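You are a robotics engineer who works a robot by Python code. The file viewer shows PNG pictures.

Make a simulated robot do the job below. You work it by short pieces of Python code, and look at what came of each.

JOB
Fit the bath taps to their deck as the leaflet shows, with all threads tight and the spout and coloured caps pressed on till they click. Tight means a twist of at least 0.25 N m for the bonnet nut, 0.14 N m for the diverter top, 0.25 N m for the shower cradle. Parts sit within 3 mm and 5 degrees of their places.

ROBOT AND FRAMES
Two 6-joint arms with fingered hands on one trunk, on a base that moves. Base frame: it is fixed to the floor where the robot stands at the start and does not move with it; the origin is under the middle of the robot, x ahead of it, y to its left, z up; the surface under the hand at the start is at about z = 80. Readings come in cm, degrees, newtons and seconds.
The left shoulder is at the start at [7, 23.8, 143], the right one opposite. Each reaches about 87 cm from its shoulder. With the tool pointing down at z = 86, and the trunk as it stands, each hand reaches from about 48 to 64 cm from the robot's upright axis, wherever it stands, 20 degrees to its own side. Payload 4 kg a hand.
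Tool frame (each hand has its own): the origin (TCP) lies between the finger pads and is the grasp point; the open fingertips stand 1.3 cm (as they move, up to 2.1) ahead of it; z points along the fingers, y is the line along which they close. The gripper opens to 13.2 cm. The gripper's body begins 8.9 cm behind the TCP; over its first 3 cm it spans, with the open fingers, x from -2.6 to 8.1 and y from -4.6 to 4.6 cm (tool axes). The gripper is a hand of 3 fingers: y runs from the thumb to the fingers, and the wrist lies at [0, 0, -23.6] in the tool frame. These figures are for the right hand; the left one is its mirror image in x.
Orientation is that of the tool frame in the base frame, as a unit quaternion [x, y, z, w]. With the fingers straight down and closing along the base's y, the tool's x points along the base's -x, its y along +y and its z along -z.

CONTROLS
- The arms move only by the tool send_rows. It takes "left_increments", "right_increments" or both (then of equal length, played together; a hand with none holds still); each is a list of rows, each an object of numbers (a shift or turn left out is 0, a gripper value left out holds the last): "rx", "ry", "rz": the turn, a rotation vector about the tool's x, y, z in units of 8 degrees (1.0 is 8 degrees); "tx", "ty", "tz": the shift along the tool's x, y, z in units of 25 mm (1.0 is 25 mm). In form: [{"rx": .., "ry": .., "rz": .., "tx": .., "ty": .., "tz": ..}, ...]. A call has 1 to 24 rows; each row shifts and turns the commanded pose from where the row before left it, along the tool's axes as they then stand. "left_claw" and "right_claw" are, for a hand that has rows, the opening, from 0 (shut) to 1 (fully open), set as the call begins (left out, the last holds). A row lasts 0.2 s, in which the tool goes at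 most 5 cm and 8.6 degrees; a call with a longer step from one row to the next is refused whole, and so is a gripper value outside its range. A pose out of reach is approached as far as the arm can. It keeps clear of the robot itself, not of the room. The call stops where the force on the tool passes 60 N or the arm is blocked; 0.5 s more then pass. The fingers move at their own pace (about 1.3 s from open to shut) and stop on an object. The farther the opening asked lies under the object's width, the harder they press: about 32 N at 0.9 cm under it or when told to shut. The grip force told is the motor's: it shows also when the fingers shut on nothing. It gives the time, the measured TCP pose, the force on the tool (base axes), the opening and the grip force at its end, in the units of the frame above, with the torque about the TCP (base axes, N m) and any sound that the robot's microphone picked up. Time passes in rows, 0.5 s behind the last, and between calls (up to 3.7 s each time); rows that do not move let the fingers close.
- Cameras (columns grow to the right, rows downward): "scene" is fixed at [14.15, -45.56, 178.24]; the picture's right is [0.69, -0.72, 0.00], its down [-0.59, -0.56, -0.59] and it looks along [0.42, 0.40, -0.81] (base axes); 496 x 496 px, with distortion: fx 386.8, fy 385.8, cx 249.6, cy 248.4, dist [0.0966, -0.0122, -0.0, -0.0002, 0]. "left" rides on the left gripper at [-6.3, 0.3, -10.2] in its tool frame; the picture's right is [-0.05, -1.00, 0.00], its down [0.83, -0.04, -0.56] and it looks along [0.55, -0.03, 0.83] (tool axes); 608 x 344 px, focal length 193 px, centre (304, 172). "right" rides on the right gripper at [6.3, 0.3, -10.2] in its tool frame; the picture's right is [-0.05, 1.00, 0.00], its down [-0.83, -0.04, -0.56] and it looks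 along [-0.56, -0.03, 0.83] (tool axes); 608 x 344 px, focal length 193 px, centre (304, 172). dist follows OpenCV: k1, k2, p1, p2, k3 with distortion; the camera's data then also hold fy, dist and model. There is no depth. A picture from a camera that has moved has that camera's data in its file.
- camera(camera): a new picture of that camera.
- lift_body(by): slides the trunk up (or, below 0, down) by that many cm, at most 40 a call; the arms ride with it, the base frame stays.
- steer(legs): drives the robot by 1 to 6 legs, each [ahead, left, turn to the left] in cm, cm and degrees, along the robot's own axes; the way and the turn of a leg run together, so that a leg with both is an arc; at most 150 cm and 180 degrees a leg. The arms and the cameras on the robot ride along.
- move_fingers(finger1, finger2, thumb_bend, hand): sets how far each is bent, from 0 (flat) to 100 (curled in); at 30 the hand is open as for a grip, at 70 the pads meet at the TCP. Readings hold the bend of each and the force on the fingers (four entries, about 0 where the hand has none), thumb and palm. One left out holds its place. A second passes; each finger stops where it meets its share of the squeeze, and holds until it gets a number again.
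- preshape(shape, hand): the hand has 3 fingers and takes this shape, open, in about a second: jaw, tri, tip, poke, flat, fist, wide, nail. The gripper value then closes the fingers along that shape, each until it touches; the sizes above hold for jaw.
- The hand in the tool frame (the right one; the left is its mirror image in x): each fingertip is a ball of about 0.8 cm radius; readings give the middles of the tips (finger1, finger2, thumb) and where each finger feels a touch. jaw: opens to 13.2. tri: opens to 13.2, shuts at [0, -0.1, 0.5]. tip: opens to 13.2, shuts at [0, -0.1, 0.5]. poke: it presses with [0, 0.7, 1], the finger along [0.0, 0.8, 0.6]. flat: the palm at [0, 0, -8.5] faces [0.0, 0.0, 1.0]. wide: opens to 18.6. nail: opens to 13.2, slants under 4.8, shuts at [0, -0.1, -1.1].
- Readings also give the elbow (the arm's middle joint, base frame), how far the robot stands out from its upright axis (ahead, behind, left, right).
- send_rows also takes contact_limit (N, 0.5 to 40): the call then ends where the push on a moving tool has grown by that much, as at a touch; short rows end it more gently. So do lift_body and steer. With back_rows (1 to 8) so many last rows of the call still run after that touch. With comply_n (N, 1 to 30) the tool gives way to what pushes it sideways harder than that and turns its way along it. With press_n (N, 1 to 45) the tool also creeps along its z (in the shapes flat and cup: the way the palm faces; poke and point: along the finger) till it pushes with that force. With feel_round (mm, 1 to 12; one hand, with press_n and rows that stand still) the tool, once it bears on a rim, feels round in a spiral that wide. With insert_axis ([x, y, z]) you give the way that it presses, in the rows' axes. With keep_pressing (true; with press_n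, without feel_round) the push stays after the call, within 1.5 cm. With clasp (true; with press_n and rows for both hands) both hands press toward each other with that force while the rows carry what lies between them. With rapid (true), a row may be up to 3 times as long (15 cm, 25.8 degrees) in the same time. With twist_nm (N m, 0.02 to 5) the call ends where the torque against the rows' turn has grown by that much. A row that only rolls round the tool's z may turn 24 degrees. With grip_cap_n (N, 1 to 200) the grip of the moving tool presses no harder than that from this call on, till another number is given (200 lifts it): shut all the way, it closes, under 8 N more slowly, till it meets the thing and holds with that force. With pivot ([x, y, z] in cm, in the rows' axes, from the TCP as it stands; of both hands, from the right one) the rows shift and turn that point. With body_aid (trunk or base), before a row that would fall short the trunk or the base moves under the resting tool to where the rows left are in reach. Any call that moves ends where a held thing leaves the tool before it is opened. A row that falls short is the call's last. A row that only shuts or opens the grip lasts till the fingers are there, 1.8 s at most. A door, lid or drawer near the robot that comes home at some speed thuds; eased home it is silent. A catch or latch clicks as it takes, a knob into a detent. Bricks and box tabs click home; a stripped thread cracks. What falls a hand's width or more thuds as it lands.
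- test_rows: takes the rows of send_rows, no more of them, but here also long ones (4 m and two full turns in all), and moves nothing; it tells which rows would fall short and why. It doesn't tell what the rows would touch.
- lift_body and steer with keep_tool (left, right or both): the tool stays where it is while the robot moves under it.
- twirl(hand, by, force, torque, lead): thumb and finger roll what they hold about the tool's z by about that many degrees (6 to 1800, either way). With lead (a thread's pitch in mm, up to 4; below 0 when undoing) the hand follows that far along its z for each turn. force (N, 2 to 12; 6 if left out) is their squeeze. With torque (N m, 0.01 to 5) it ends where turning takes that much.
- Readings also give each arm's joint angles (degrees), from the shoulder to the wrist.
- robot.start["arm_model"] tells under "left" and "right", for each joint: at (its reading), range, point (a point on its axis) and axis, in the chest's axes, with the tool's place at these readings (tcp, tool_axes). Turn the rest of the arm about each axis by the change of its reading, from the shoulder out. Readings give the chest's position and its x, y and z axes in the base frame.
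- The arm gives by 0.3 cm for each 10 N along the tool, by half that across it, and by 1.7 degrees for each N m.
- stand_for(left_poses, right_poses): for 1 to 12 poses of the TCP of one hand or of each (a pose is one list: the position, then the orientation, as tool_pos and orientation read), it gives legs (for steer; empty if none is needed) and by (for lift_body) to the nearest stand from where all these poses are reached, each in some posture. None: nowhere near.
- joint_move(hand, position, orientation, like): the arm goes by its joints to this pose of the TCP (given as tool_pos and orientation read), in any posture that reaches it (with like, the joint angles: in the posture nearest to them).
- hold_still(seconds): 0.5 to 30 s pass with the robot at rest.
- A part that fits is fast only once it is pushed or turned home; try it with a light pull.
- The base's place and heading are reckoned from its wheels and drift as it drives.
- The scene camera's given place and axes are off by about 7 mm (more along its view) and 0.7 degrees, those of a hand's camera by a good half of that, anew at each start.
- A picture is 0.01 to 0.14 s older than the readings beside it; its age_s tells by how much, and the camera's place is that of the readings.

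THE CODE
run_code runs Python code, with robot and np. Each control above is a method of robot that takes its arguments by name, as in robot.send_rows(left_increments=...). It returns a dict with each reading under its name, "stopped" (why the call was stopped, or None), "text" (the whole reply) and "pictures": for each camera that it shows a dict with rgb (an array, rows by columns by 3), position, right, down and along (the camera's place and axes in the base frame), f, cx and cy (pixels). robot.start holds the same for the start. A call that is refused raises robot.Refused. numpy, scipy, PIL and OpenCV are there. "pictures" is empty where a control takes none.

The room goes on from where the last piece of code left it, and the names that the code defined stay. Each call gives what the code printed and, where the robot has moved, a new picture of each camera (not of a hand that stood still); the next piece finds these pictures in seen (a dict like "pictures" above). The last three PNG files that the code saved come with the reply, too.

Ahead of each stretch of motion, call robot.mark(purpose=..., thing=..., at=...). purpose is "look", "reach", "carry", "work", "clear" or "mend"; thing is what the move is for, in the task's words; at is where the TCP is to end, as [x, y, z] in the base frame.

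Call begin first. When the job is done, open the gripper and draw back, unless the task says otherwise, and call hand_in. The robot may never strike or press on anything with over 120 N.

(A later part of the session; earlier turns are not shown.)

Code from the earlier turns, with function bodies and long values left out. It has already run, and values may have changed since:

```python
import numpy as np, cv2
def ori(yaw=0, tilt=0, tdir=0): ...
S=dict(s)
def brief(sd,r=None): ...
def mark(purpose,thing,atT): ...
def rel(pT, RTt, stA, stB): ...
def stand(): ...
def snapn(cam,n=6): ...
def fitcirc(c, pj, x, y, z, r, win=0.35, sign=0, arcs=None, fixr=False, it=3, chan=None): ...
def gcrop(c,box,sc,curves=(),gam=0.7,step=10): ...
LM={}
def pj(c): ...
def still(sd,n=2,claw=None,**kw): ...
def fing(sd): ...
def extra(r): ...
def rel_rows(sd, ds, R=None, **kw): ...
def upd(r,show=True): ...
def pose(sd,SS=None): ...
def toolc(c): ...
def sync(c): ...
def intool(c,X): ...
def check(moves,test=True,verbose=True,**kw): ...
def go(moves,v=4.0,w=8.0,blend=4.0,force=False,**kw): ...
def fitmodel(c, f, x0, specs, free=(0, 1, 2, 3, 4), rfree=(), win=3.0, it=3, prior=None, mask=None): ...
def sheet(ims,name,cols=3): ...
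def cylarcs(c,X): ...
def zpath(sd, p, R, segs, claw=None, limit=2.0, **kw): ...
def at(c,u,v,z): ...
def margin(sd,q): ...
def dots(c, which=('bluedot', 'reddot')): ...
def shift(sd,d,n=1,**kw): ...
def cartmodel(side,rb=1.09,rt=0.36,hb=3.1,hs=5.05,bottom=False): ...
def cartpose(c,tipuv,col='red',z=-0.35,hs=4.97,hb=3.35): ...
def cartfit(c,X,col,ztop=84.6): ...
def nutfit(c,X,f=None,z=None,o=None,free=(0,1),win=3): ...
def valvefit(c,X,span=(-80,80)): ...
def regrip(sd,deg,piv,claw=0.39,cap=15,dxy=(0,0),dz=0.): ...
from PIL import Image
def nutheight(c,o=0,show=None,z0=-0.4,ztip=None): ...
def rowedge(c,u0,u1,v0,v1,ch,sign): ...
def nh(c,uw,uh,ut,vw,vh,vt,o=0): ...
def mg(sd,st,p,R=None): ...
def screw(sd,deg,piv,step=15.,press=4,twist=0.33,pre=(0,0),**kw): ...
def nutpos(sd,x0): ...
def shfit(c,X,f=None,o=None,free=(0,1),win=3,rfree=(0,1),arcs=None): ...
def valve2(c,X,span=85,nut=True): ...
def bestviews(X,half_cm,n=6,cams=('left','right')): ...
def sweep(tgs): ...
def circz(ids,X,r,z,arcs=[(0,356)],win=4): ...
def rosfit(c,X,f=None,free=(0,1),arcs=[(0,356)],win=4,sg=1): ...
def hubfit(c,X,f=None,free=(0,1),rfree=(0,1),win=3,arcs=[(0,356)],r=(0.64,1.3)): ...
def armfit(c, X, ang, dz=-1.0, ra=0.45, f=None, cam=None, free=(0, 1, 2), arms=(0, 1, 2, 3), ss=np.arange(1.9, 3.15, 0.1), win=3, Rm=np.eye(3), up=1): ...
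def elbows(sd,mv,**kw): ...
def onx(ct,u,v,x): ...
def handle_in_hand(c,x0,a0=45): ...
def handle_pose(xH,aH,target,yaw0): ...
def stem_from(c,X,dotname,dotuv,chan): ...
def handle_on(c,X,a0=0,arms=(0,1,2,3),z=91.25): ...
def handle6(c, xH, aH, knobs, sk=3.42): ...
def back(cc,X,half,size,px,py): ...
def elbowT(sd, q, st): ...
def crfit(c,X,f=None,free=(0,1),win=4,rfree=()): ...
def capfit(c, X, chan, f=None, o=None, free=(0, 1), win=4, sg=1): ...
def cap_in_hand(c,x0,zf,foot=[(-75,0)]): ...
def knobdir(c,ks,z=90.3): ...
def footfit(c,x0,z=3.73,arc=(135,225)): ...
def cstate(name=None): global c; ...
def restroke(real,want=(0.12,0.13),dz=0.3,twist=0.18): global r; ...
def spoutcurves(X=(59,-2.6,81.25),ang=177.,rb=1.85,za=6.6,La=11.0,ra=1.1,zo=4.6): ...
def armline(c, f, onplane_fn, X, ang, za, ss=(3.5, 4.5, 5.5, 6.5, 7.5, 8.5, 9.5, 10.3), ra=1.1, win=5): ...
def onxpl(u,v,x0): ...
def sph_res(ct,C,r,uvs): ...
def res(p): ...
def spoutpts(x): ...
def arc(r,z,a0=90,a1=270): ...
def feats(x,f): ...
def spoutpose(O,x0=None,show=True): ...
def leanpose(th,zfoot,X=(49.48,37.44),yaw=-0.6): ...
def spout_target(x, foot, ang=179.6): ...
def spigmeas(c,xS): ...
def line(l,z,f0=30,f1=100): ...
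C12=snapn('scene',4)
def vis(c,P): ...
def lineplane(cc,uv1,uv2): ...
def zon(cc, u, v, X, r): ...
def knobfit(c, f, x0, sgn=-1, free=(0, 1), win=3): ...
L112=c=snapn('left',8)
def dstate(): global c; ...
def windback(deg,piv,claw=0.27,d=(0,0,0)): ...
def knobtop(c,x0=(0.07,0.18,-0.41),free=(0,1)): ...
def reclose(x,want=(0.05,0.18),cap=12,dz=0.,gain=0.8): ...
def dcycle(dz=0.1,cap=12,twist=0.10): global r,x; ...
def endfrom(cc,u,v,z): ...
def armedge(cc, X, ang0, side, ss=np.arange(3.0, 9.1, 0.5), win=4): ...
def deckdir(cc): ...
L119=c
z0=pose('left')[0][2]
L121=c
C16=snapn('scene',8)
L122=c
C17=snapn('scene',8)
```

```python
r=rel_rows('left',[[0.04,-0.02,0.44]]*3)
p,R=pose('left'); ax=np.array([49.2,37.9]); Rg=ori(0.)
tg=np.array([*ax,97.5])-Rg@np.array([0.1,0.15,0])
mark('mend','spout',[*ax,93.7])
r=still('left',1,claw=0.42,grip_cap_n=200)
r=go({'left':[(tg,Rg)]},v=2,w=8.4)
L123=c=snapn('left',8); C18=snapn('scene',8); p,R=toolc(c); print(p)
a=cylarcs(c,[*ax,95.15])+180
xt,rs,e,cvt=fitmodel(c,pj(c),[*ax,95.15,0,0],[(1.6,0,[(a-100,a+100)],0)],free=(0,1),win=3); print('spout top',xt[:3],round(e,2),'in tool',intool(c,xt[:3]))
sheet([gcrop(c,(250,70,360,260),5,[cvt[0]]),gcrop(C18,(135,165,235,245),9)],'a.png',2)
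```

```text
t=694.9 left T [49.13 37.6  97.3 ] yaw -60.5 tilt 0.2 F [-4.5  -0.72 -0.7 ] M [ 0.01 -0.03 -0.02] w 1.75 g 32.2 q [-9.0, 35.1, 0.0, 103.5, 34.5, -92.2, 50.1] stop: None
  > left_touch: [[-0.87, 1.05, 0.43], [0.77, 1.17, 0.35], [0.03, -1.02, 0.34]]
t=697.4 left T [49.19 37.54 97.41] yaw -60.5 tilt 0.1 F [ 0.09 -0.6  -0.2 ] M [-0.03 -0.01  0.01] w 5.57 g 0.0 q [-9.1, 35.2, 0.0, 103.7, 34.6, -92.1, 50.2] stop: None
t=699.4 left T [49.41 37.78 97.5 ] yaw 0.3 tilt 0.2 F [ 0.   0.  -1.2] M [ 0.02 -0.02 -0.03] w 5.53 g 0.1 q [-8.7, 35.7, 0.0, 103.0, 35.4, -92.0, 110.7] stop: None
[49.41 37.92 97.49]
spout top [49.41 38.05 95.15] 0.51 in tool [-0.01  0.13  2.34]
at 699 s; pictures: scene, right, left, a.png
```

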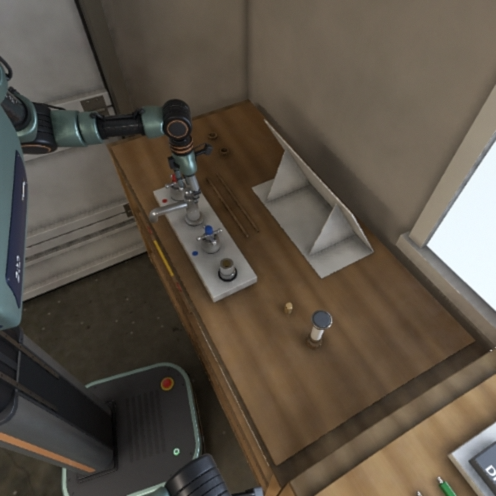

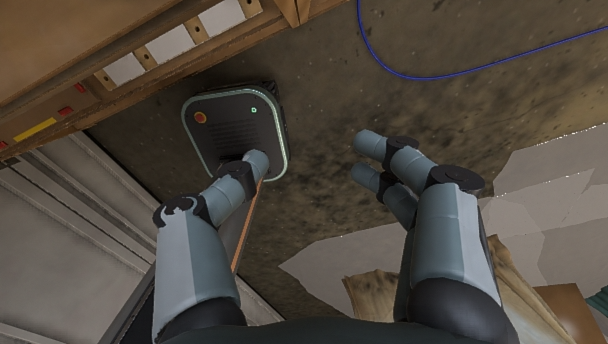

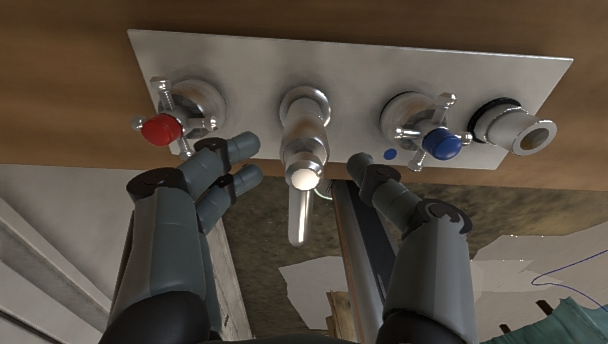

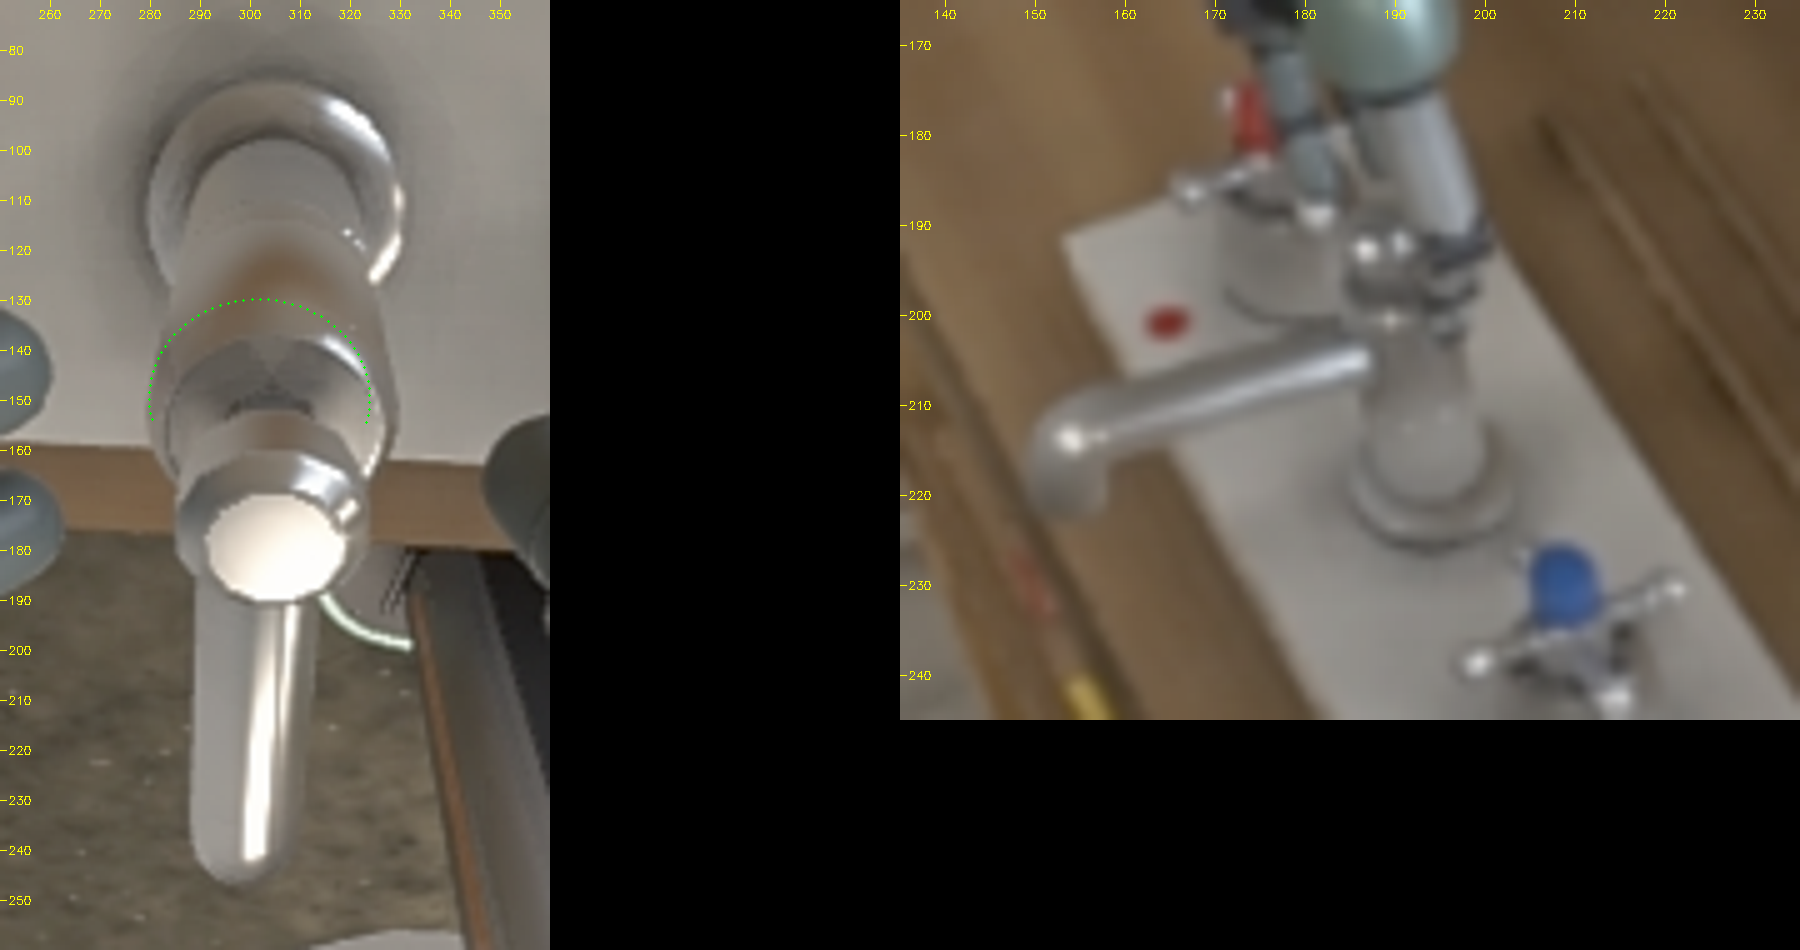

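```python
xt,rs,e,cvt=fitmodel(c,pj(c),[48.9,37.9,95.15,0,0],[(1.58,0,[(a-100,a+100)],0)],free=(0,1),win=2.5); print('spout top',xt[:3],round(e,2),'in tool',intool(c,xt[:3]))
xb,rs,e,cvb=fitmodel(c,pj(c),[49.2,37.9,85.87,0,0],[(1.95,0,[(a-70,a+70)],0)],free=(0,1),win=2.5); print('spout foot',xb[:3],round(e,2),'in tool',intool(c,xb[:3]))
xk,rs,e,cvk=knobtop(c,(0.5,-0.05,-0.3)); print('knob',xk[:3],e,toolc(c)[0]+toolc(c)[1]@xk[:3])
Xf,rr,e=fitcirc(c,pj(c),*at(c,390.5,154.3,84.32),.87,sign=1,chan=(1,.5,0),win=.4); print('blue dot',Xf,'-> spigot',Xf[:2]-LM['bluedot'][:2]+[49.46,37.43])
for k,uv in dict(dFL=(127.7,29.8),dFR=(573.3,58.6)).items(): print(k,at(c,*uv,84.27)-LM[k])
Image.fromarray(gcrop(c,(260,75,350,200),8,[cvt[0],cvb[0],cvk[0]])).save('a.png')
```

```text
spout top [48.92 37.82 95.15] 0.27 in tool [ 0.49 -0.1   2.34]
spout foot [49.06 37.84 85.87] 0.11 in tool [ 0.31 -0.07 11.62]
knob [ 0.61 -0.13 -0.3 ] 0.23927439601480377 [48.81 37.79 97.79]
blue dot [44.   25.82 84.32] -> spigot [49.28 37.78]
dFL [-0.53  0.48  0.  ]
dFR [0.05 0.75 0.  ]
at 699 s; pictures: a.png
```

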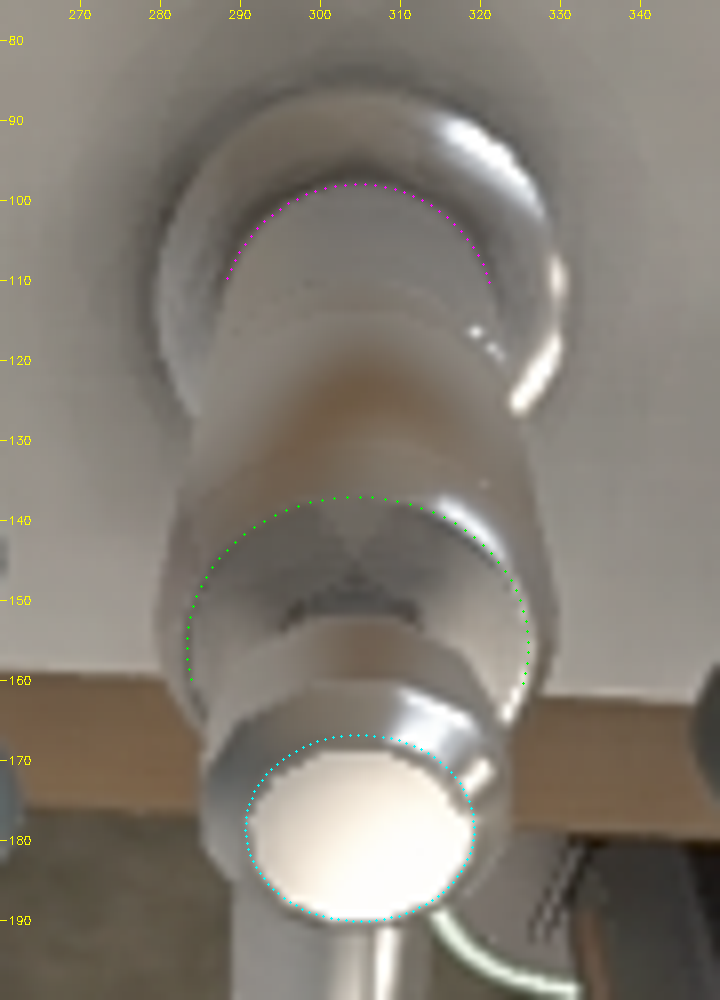

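```python
sync(c); Rg=ori(0.5); tg=np.array([49.03,37.83,93.75])-Rg@np.array([0.1,0.15,0])
r=zpath('left',tg,Rg,[(1.8,1.0),(0,0.6)],limit=3.0)
assert not r['stopped']
L124=c=snapn('left',6); p,R=toolc(c); print(p)
xb,rs,e,cvb=fitmodel(c,pj(c),[49.1,37.85,85.87,0,0],[(1.95,0,[(a-70,a+70)],0)],free=(0,1),win=3.5); print('spout foot',xb[:3],round(e,2),'in tool',intool(c,xb[:3]))
xt,rs,e,cvt=fitmodel(c,pj(c),[xb[0]-0.14,xb[1],95.15,0,0],[(1.58,0,[(a-70,a+70)],0)],free=(0,1),win=3.5); print('spout top',xt[:3],round(e,2),'in tool',intool(c,xt[:3]))
Image.fromarray(gcrop(c,(240,70,370,290),5,[cvt[0],cvb[0]])).save('a.png')
```

```text
t=701.3 left T [49.31 37.45 93.74] yaw 0.1 tilt 0.4 F [-0.44  0.38 -0.4 ] M [ 0.02  0.01 -0.01] w 5.53 g 0.1 q [-8.9, 30.9, 0.0, 97.7, 30.3, -87.4, 107.0] stop: None
  above ref: -0.01 5 rows
[49.17 37.66 93.59]
spout foot [49.12 37.86 85.87] 0.09 in tool [0.1  0.19 7.72]
spout top [48.98 37.83 95.15] 0.24 in tool [ 0.19  0.18 -1.56]
at 701 s; pictures: scene, left, a.png
```

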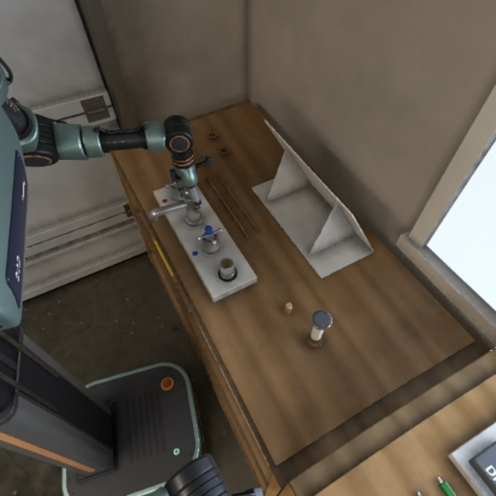

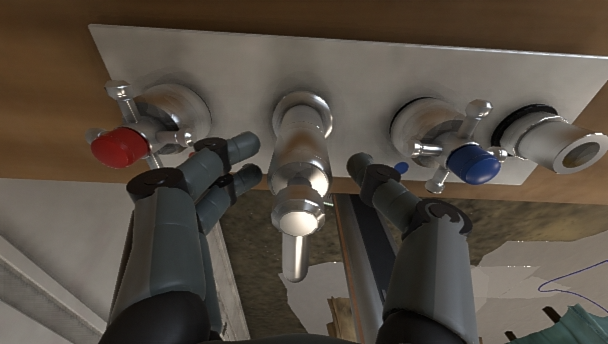

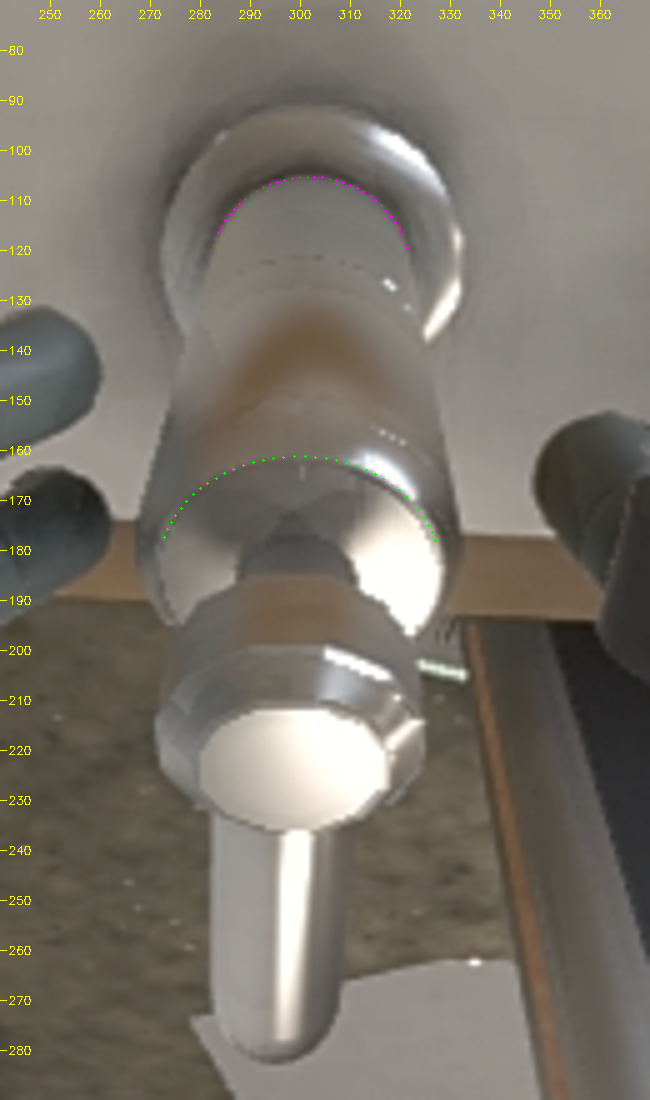

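```python
r=still('left',6,claw=0.0,grip_cap_n=32); fing('left')
assert S['left_finger_force']>25
r=rel_rows('left',[[0,0,-0.15]]*7,contact_limit=26); fing('left')
L125=c=snapn('left',6)
sheet([gcrop(L124,(240,70,370,290),5),gcrop(c,(240,70,370,290),5)],'a.png',2)
```

```text
t=704.4 left T [49.3  37.44 93.71] yaw 0.1 tilt 0.4 F [ 0.95 -0.32  0.8 ] M [-0.01 -0.   -0.01] w 3.1 g 31.6 q [-8.9, 30.8, 0.0, 97.8, 30.2, -87.4, 107.0] stop: None
  > left_touch: [[-0.95, 1.95, 0.51], [0.82, 2.0, 0.47], [0.11, -1.61, 0.38]]
  tips [[-1.18, 2.26, 0.4], [1.21, 2.46, 0.52], [0.03, -2.14, 0.3]] ff [14.8, 15.1, 0.1, 0.0, 27.6, 0.0] bend [61.0, 60.0, 61.0]
t=706.2 left T [49.17 37.53 93.41] yaw 0.1 tilt 0.9 F [-0.72  0.61 16.8 ] M [0.12 0.06 0.06] w 3.12 g 32.0 q [-8.5, 30.4, 0.0, 97.0, 29.5, -87.0, 106.5] stop: None
  > left_touch: [[-0.89, 1.9, 0.38], [0.93, 2.06, 0.41], [0.09, -1.56, 0.34]]
  > heard: snap
  tips [[-1.18, 2.26, 0.4], [1.24, 2.37, 0.41], [0.0, -2.05, 0.28]] ff [17.1, 19.0, 0.0, 0.0, 32.5, 0.0] bend [61.0, 60.0, 61.0]
at 706 s; pictures: scene, left, a.png
```

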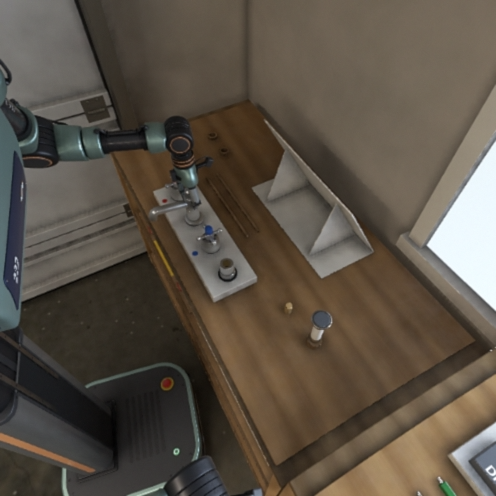

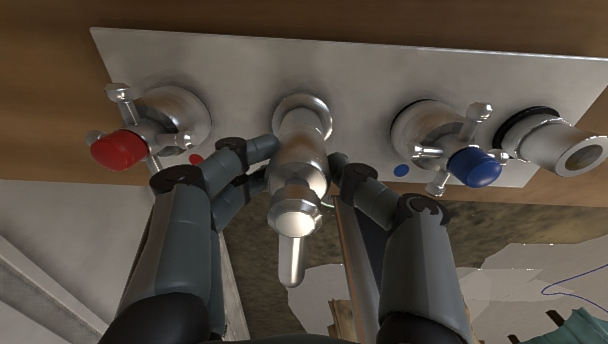

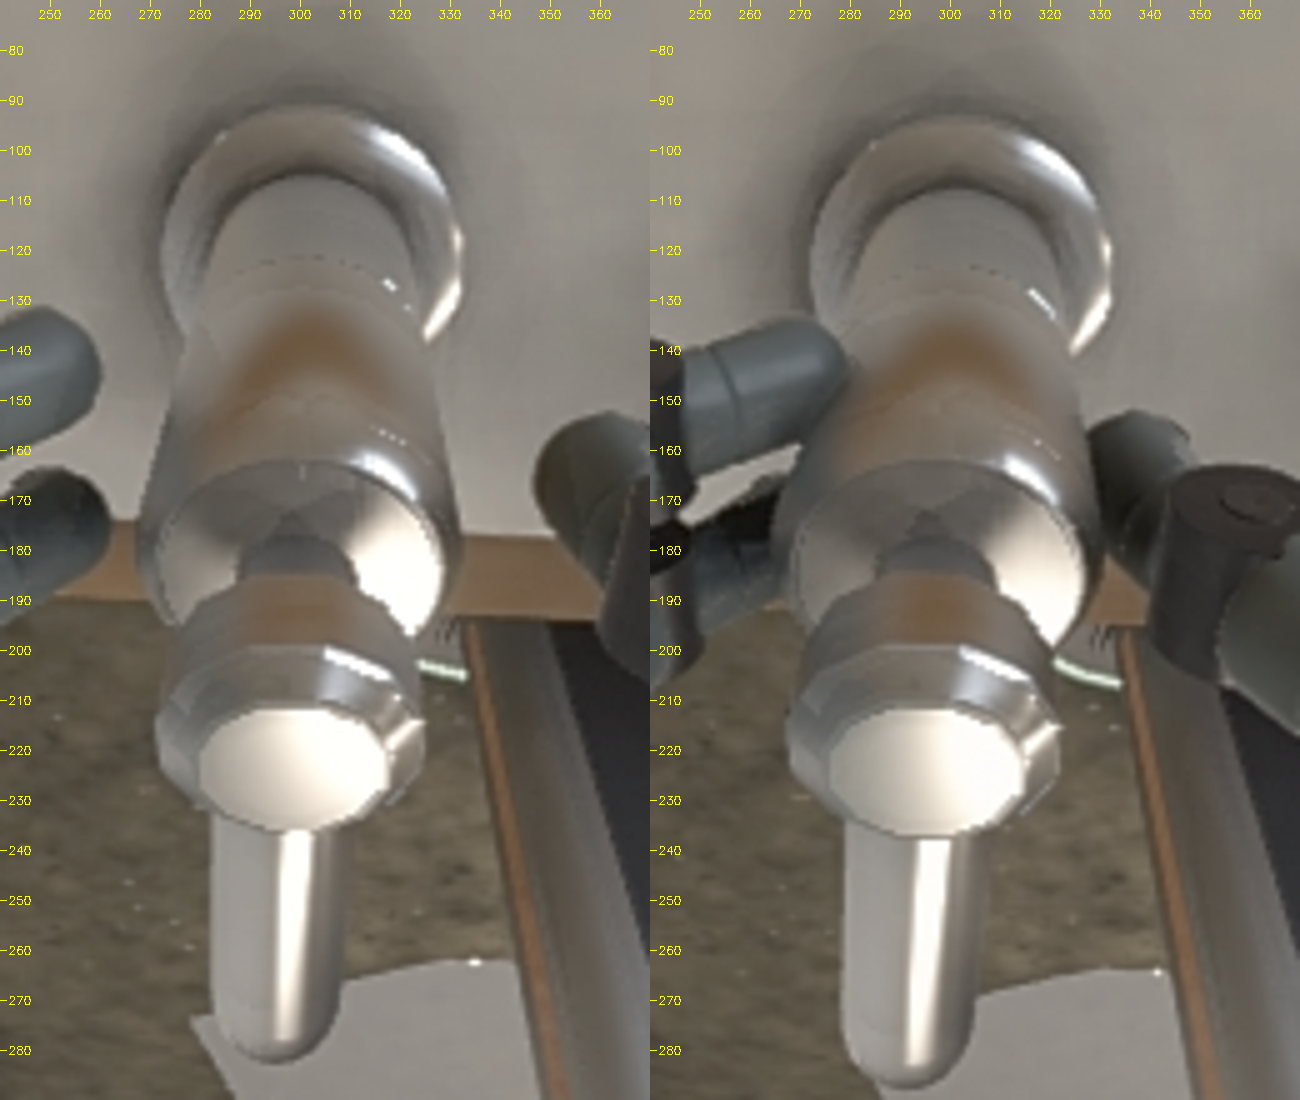

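```python
r=rel_rows('left',[[0,0,0.28]]*3+[[0,0,0.13]]*2+[[0,0,0]]*2); fing('left')
L126=c=snapn('left',6); C19=snapn('scene',8); print(toolc(c)[0])
sheet([gcrop(c,(240,70,370,290),4),gcrop(C12,(135,165,235,245),6.5),gcrop(C19,(135,165,235,245),6.5)],'a.png',3)
```

```text
t=707.7 left T [49.45 37.59 93.53] yaw 0.3 tilt 0.2 F [ 1.78 -2.89 -3.3 ] M [0.05 0.04 0.03] w 3.14 g 32.6 q [-8.8, 31.0, 0.0, 97.6, 30.4, -87.4, 107.0] stop: None
  > left_touch: [[-0.93, 1.89, 0.35], [0.94, 1.94, 0.54], [0.12, -1.62, 0.22]]
  tips [[-1.18, 2.26, 0.4], [1.27, 2.39, 0.42], [-0.01, -2.24, 0.28]] ff [14.9, 15.5, 0.0, 0.1, 31.3, 0.0] bend [61.0, 61.0, 61.0]
[49.29 37.55 93.64]
at 708 s; pictures: scene, a.png
```

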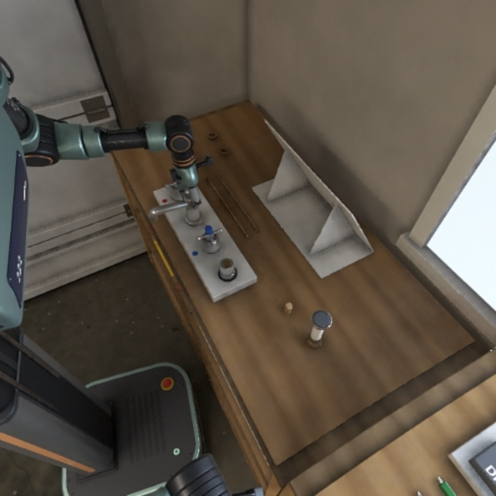

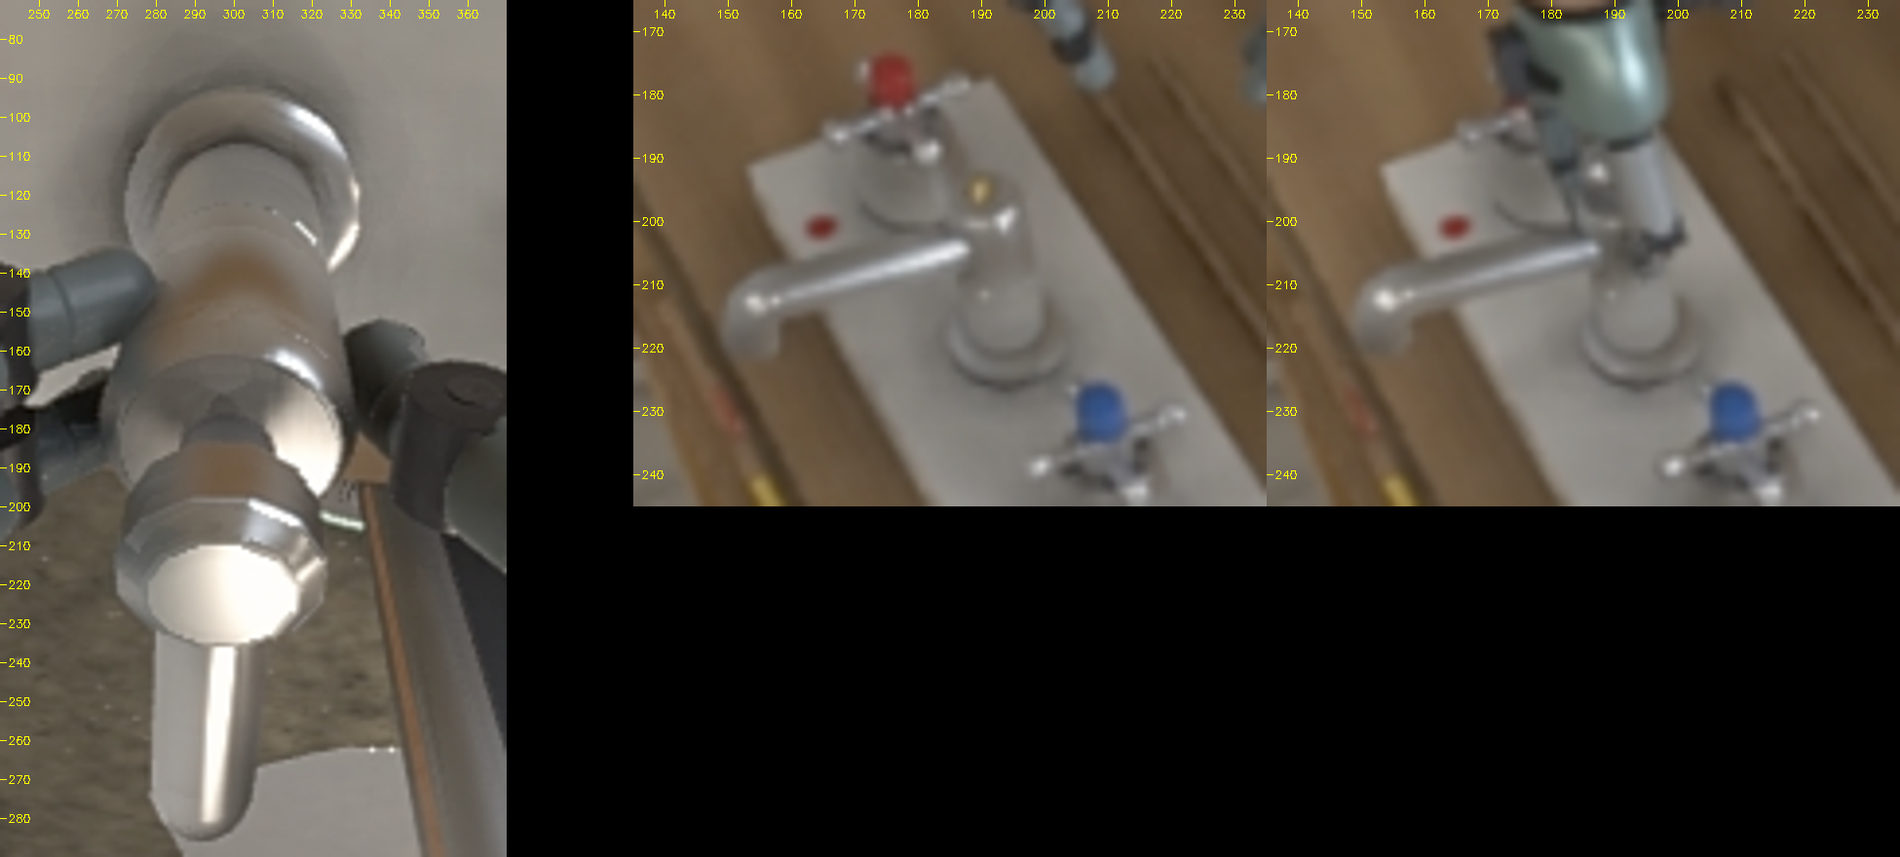

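```python
mark('work','diverter top',[49.2,37.8,97.5])
r=rel_rows('left',[[0,0,0],[0,0,0],[0,0,1.0],[0,0.05,1.6],[0,0.05,1.3]],left_claw=0.36,grip_cap_n=200)
im=dstate(); L127=c; x,rs,e,cv=knobtop(c,(0.15,0.2,-0.41)); print('top face',x[:3],round(e,2))
sheet([im,gcrop(c,(260,105,345,195),9,cv)],'a.png',2)
```

```text
t=710.9 left T [49.09 37.55 97.57] yaw 0.1 tilt 0.5 F [ 0.59 -0.86 -0.4 ] M [ 0.01  0.01 -0.01] w 4.86 g 0.0 q [-9.8, 35.8, 0.0, 104.5, 35.0, -91.6, 111.4] stop: None
tool [48.94 37.61 97.55]
spout top [49.08 37.79 95.15] 0.09 in tool [-0.11  0.18  2.4 ]
knob [-0.19  0.2  -0.41] 0.6
top face [-0.22  0.14 -0.41] 0.29
at 711 s; pictures: scene, left, a.png
```

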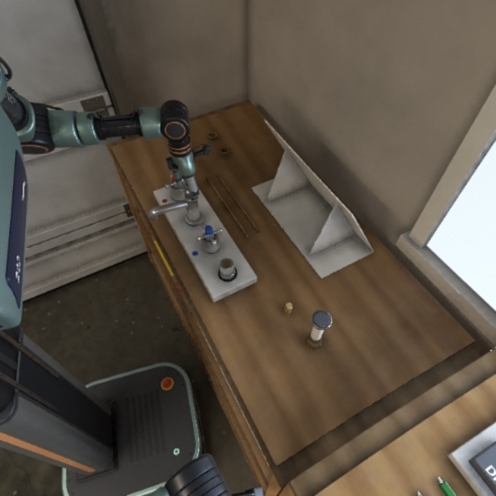

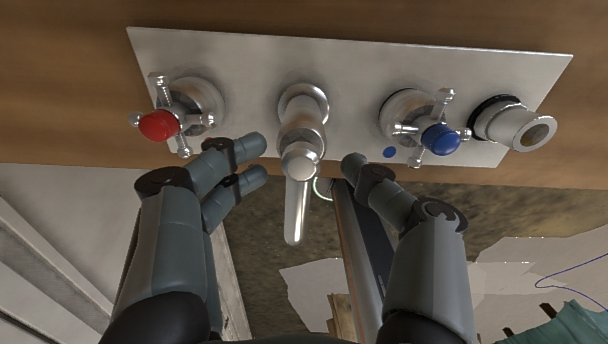

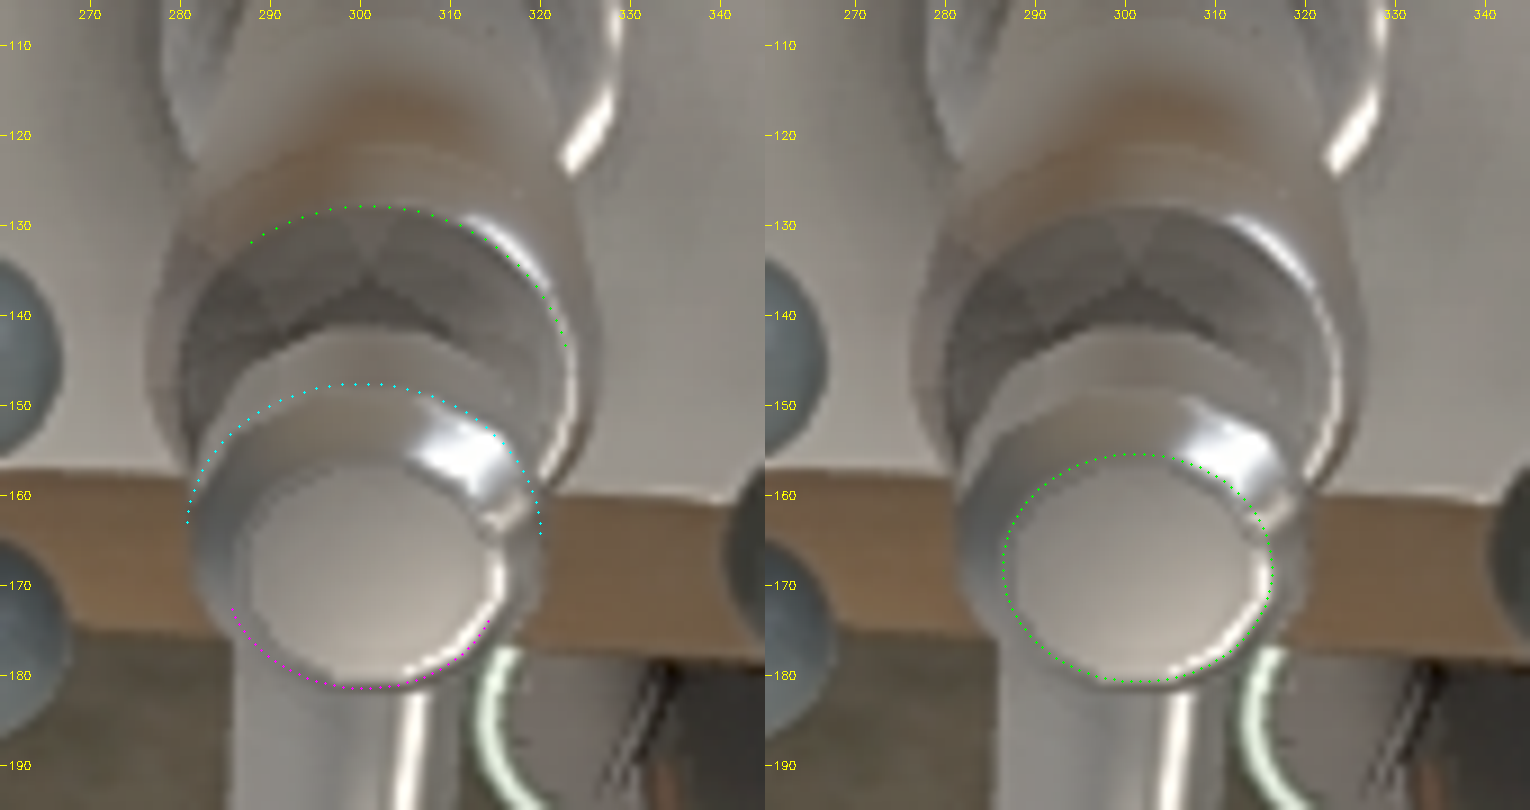

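```python
r=upd(robot.send_rows(left_increments=[dict(tx=-0.16/2.5,ty=-0.02/2.5,tz=0.03/2.5),dict(tx=0.)],left_claw=0.22)); brief('left',r)
im=dstate(); x,rs,e,cv=knobtop(c,(0.05,0.2,-0.41)); print('top face',x[:3],round(e,2))
sheet([im,gcrop(c,(260,105,345,195),9,cv)],'a.png',2)
```

```text
t=711.8 left T [49.29 37.6  97.56] yaw 0.1 tilt 0.5 F [ 0.44 -0.07  0.7 ] M [ 0.02 -0.    0.  ] w 3.21 g 6.7 q [-9.3, 35.6, 0.0, 103.9, 34.8, -91.7, 111.1] stop: None
tool [49.21 37.73 97.51]
spout top [49.07 37.89 95.15] 0.08 in tool [0.16 0.15 2.36]
knob [ 0.12  0.16 -0.41] 0.5
top face [ 0.08  0.11 -0.41] 0.24
at 712 s; pictures: scene, left, a.png
```

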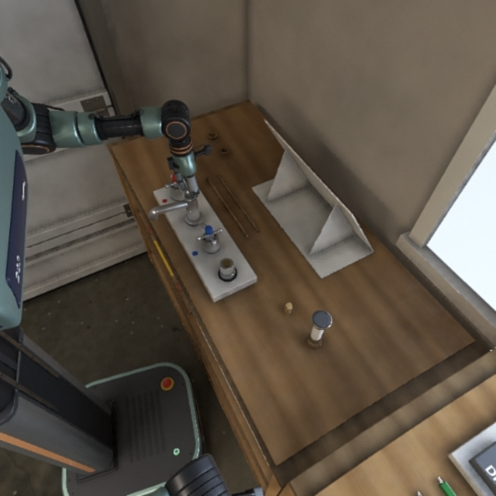

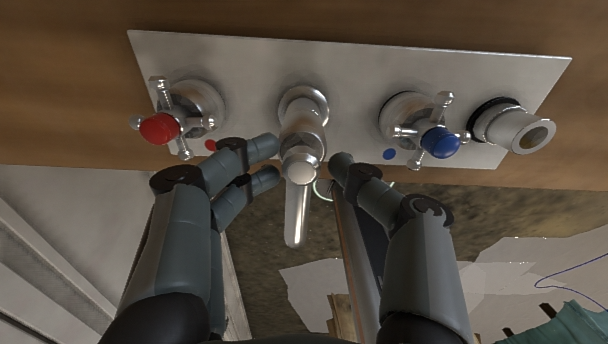

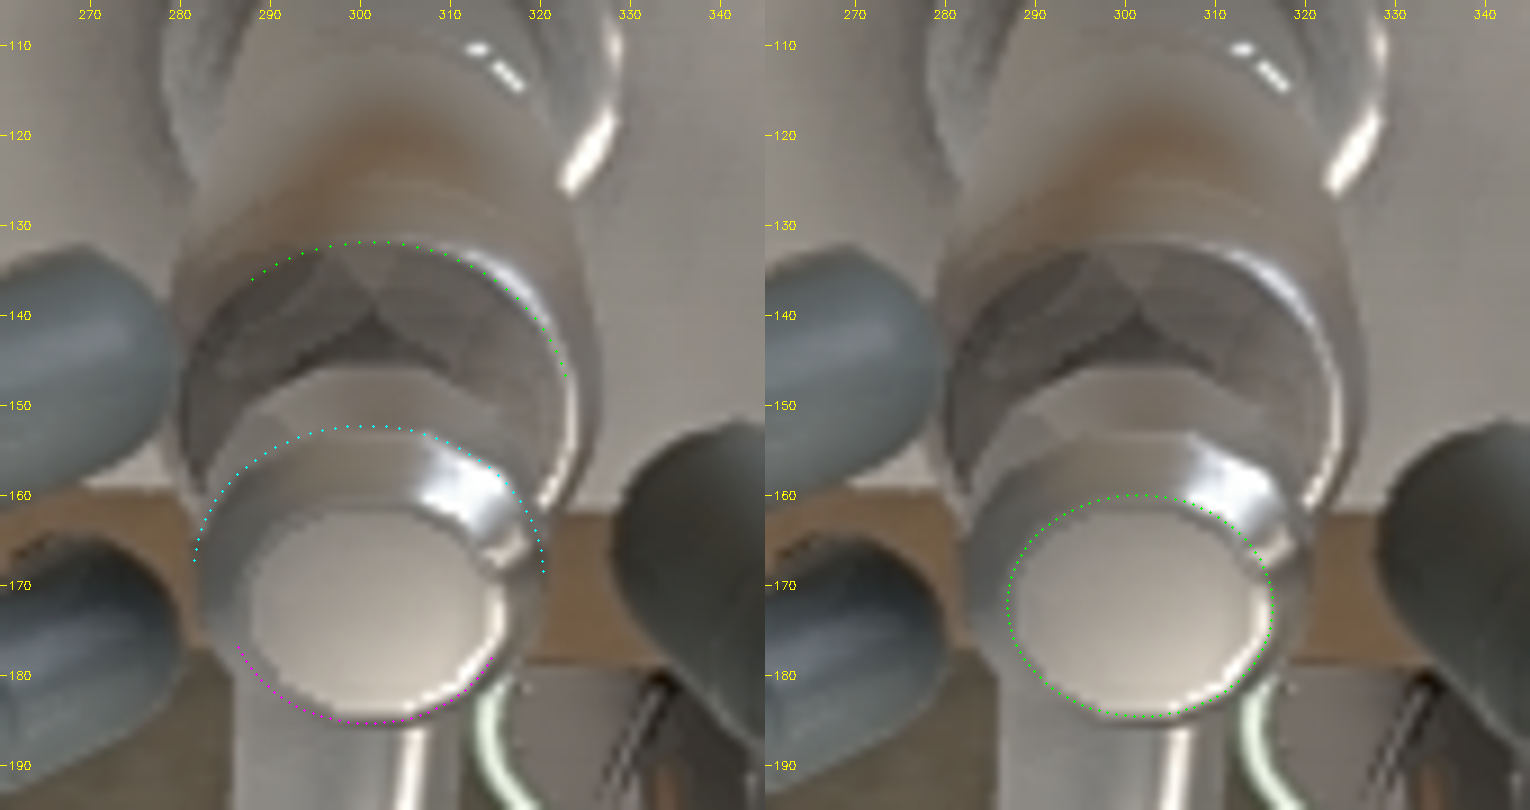

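```python
r=still('left',3,claw=0.0,grip_cap_n=16)
r=upd(robot.send_rows(left_increments=[dict(rz=1.0/8)]*3+[dict(tx=0.)]*2,pivot=[0.10,0.15,0.],twist_nm=0.17)); brief('left',r); extra(r)
print([l for l in r['text'].split('\n') if 'mean' in l or 'moment' in l])
```

```text
t=713.6 left T [49.34 37.74 97.61] yaw 0.1 tilt 0.5 F [0.4  2.34 0.1 ] M [0.02 0.01 0.  ] w 1.93 g 12.8 q [-9.4, 35.6, 0.0, 104.0, 34.8, -91.6, 111.1] stop: None
  > left_touch: [[-0.81, 0.92, 0.54], [0.99, 1.0, 0.46], [0.13, -1.11, 0.26]]
t=715.6 left T [49.34 37.74 97.65] yaw -2.3 tilt 0.2 F [ 0.67  0.85 -0.3 ] M [ 0.04 -0.05  0.08] w 1.8 g 16.0 q [-9.2, 35.6, 0.0, 103.9, 34.9, -92.0, 108.6] stop: None
  > left_touch: [[-0.83, 0.88, 0.5], [0.93, 0.98, 0.54], [0.1, -1.23, 0.29]]
['left_mean force: [0.85, 1.08, 0.23]', 'left_moment: [0.02, -0.06, 0.08]', 'right_mean force: [-0.11, 0.26, 0.19]', 'right_moment: [-0.01, -0.01, -0.03]']
at 716 s; pictures: scene, left
```

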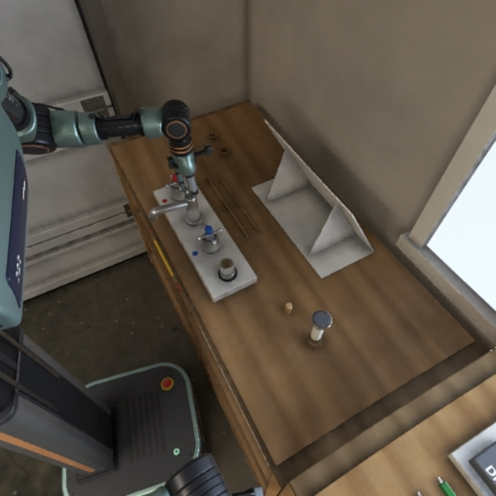

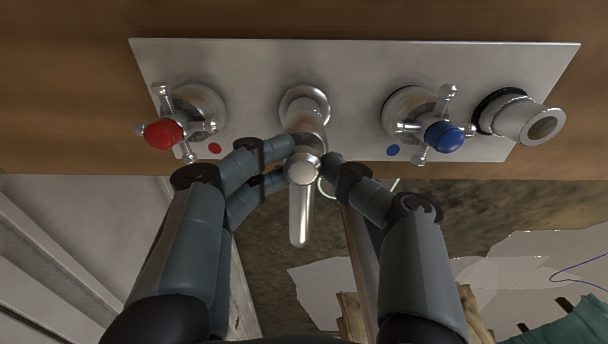

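```python
r=upd(robot.send_rows(left_increments=[dict(rz=0.8/8)]*3+[dict(tx=0.)]*1,pivot=[0.10,0.15,0.])); brief('left',r); extra(r)
print([l for l in r['text'].split('\n') if 'mean' in l or 'moment' in l])
```

```text
t=716.6 left T [49.27 37.8  97.56] yaw -4.8 tilt 0.2 F [ 0.33  1.26 -1.4 ] M [-0.04 -0.04  0.17] w 1.77 g 15.6 q [-9.3, 35.7, 0.0, 104.0, 35.1, -91.9, 106.1] stop: None
  > left_touch: [[-0.77, 0.88, 0.49], [0.86, 1.04, 0.54], [0.12, -1.18, 0.36]]
['left_moment: [-0.05, -0.03, 0.17]', 'right_moment: [-0.04, -0.05, 0.02]']
at 717 s; pictures: scene
```

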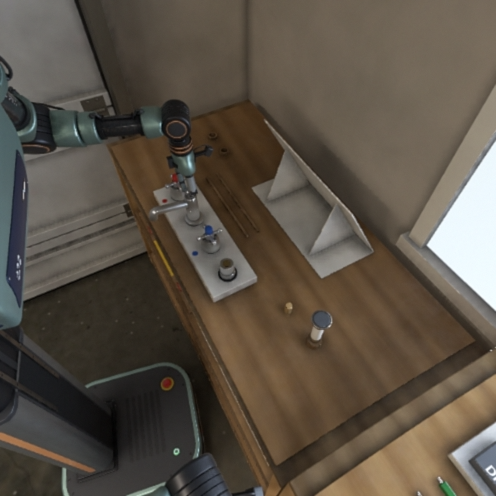

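```python
p,R=pose('left')
mark('clear','diverter top',p+[0,0,4])
r=still('left',1,claw=0.36,grip_cap_n=200)
st=stand(); S3=(4.0,7.3,-42.,st[3])
SHH=np.array([60.2,-14.1,99.6]); pA,RA=rel(SHH,ori(-28),st,S3); print(pA)
for z in (94,99.6): print(mg('left',S3,[60.2,-14.1,z],ori(-28)))
for z in (103.7,99): print(mg('left',S3,[49.35,14.4,z],ori(-28)))
mv={'left':[(p+[0,0,3.6],R),(pA+[0,0,0],RA)]}
print(check(mv,v=3.5,w=8,blend=2.0))
mark('reach','hand shower',SHH)
r=go(mv,v=3.5,w=8,blend=2.0,left_claw=0.55)
L128=snapn('left',4); C20=snapn('scene',8)
sweep([S3[:3]])
sheet([gcrop(C12,(135,165,235,245),9),gcrop(C20,(135,165,235,245),9)],'a.png',2)
```

```text
t=718.4 left T [49.22 37.77 97.6 ] yaw -5.1 tilt 0.3 F [ 0.22 -0.67  0.8 ] M [-0.   -0.02  0.  ] w 4.76 g 0.2 q [-9.3, 35.8, 0.0, 103.9, 35.1, -91.8, 105.9] stop: None
[63.58 16.04 99.6 ]
(np.float64(6.595201660403456), array([ 27.67,  -2.4 ,   0.  ,  59.87,  -2.15, -87.68, 105.2 ]))
(np.float64(6.314649943667729), array([ 27.14,  -2.69,   0.  ,  70.84,  -2.43, -98.11, 104.88]))
(np.float64(15.113159982770952), array([-28.45,  54.05,   0.  , 128.89,  45.49, -87.43, 134.58]))
(np.float64(22.037632307400244), array([-27.09,  41.28,   0.  , 121.96,  36.02, -88.29, 124.44]))
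left 10 rows, ik 0.0 dq 8 end [ 28.  -2.   0.  70.  -2. -98. 105.] min [  -9.   -2.    0.   70.   -2. -105.  102.] max [ 28.  38.   0. 107.  37. -92. 108.] elbow l 24.0 48.0 z 119.0
True
t=721.4 left T [63.66 15.86 99.68] yaw 1.2 tilt 0.1 F [-0.57  0.45 -0.7 ] M [ 0.   -0.01  0.  ] w 7.2 g 0.0 q [27.7, -2.4, 0.0, 70.7, -2.1, -98.2, 104.9] stop: None
Lel loc [ 24.  22. 122.] f 32.9 37.1 l 7.6 23.6 end [ 37.1   7.6 122. ]
Rel loc [ -3. -43. 125.] f -27.0 -8.5 l -34.1 -22.9 end [-27.  -22.9 125. ]
L loc [ 56.  22. 100.] f 60.2 64.2 l -14.3 15.5 end [ 60.2 -14.3  99.7]
R loc [ 28. -36.  96.] f 0.8 22.9 l -37.7 -33.6 end [  0.8 -37.6  96.3]
base loc [0. 0. 0.] f 4.0 4.1 l 7.3 7.3 end [4.  7.3 0. ]
at 721 s; pictures: scene, left, a.png
```

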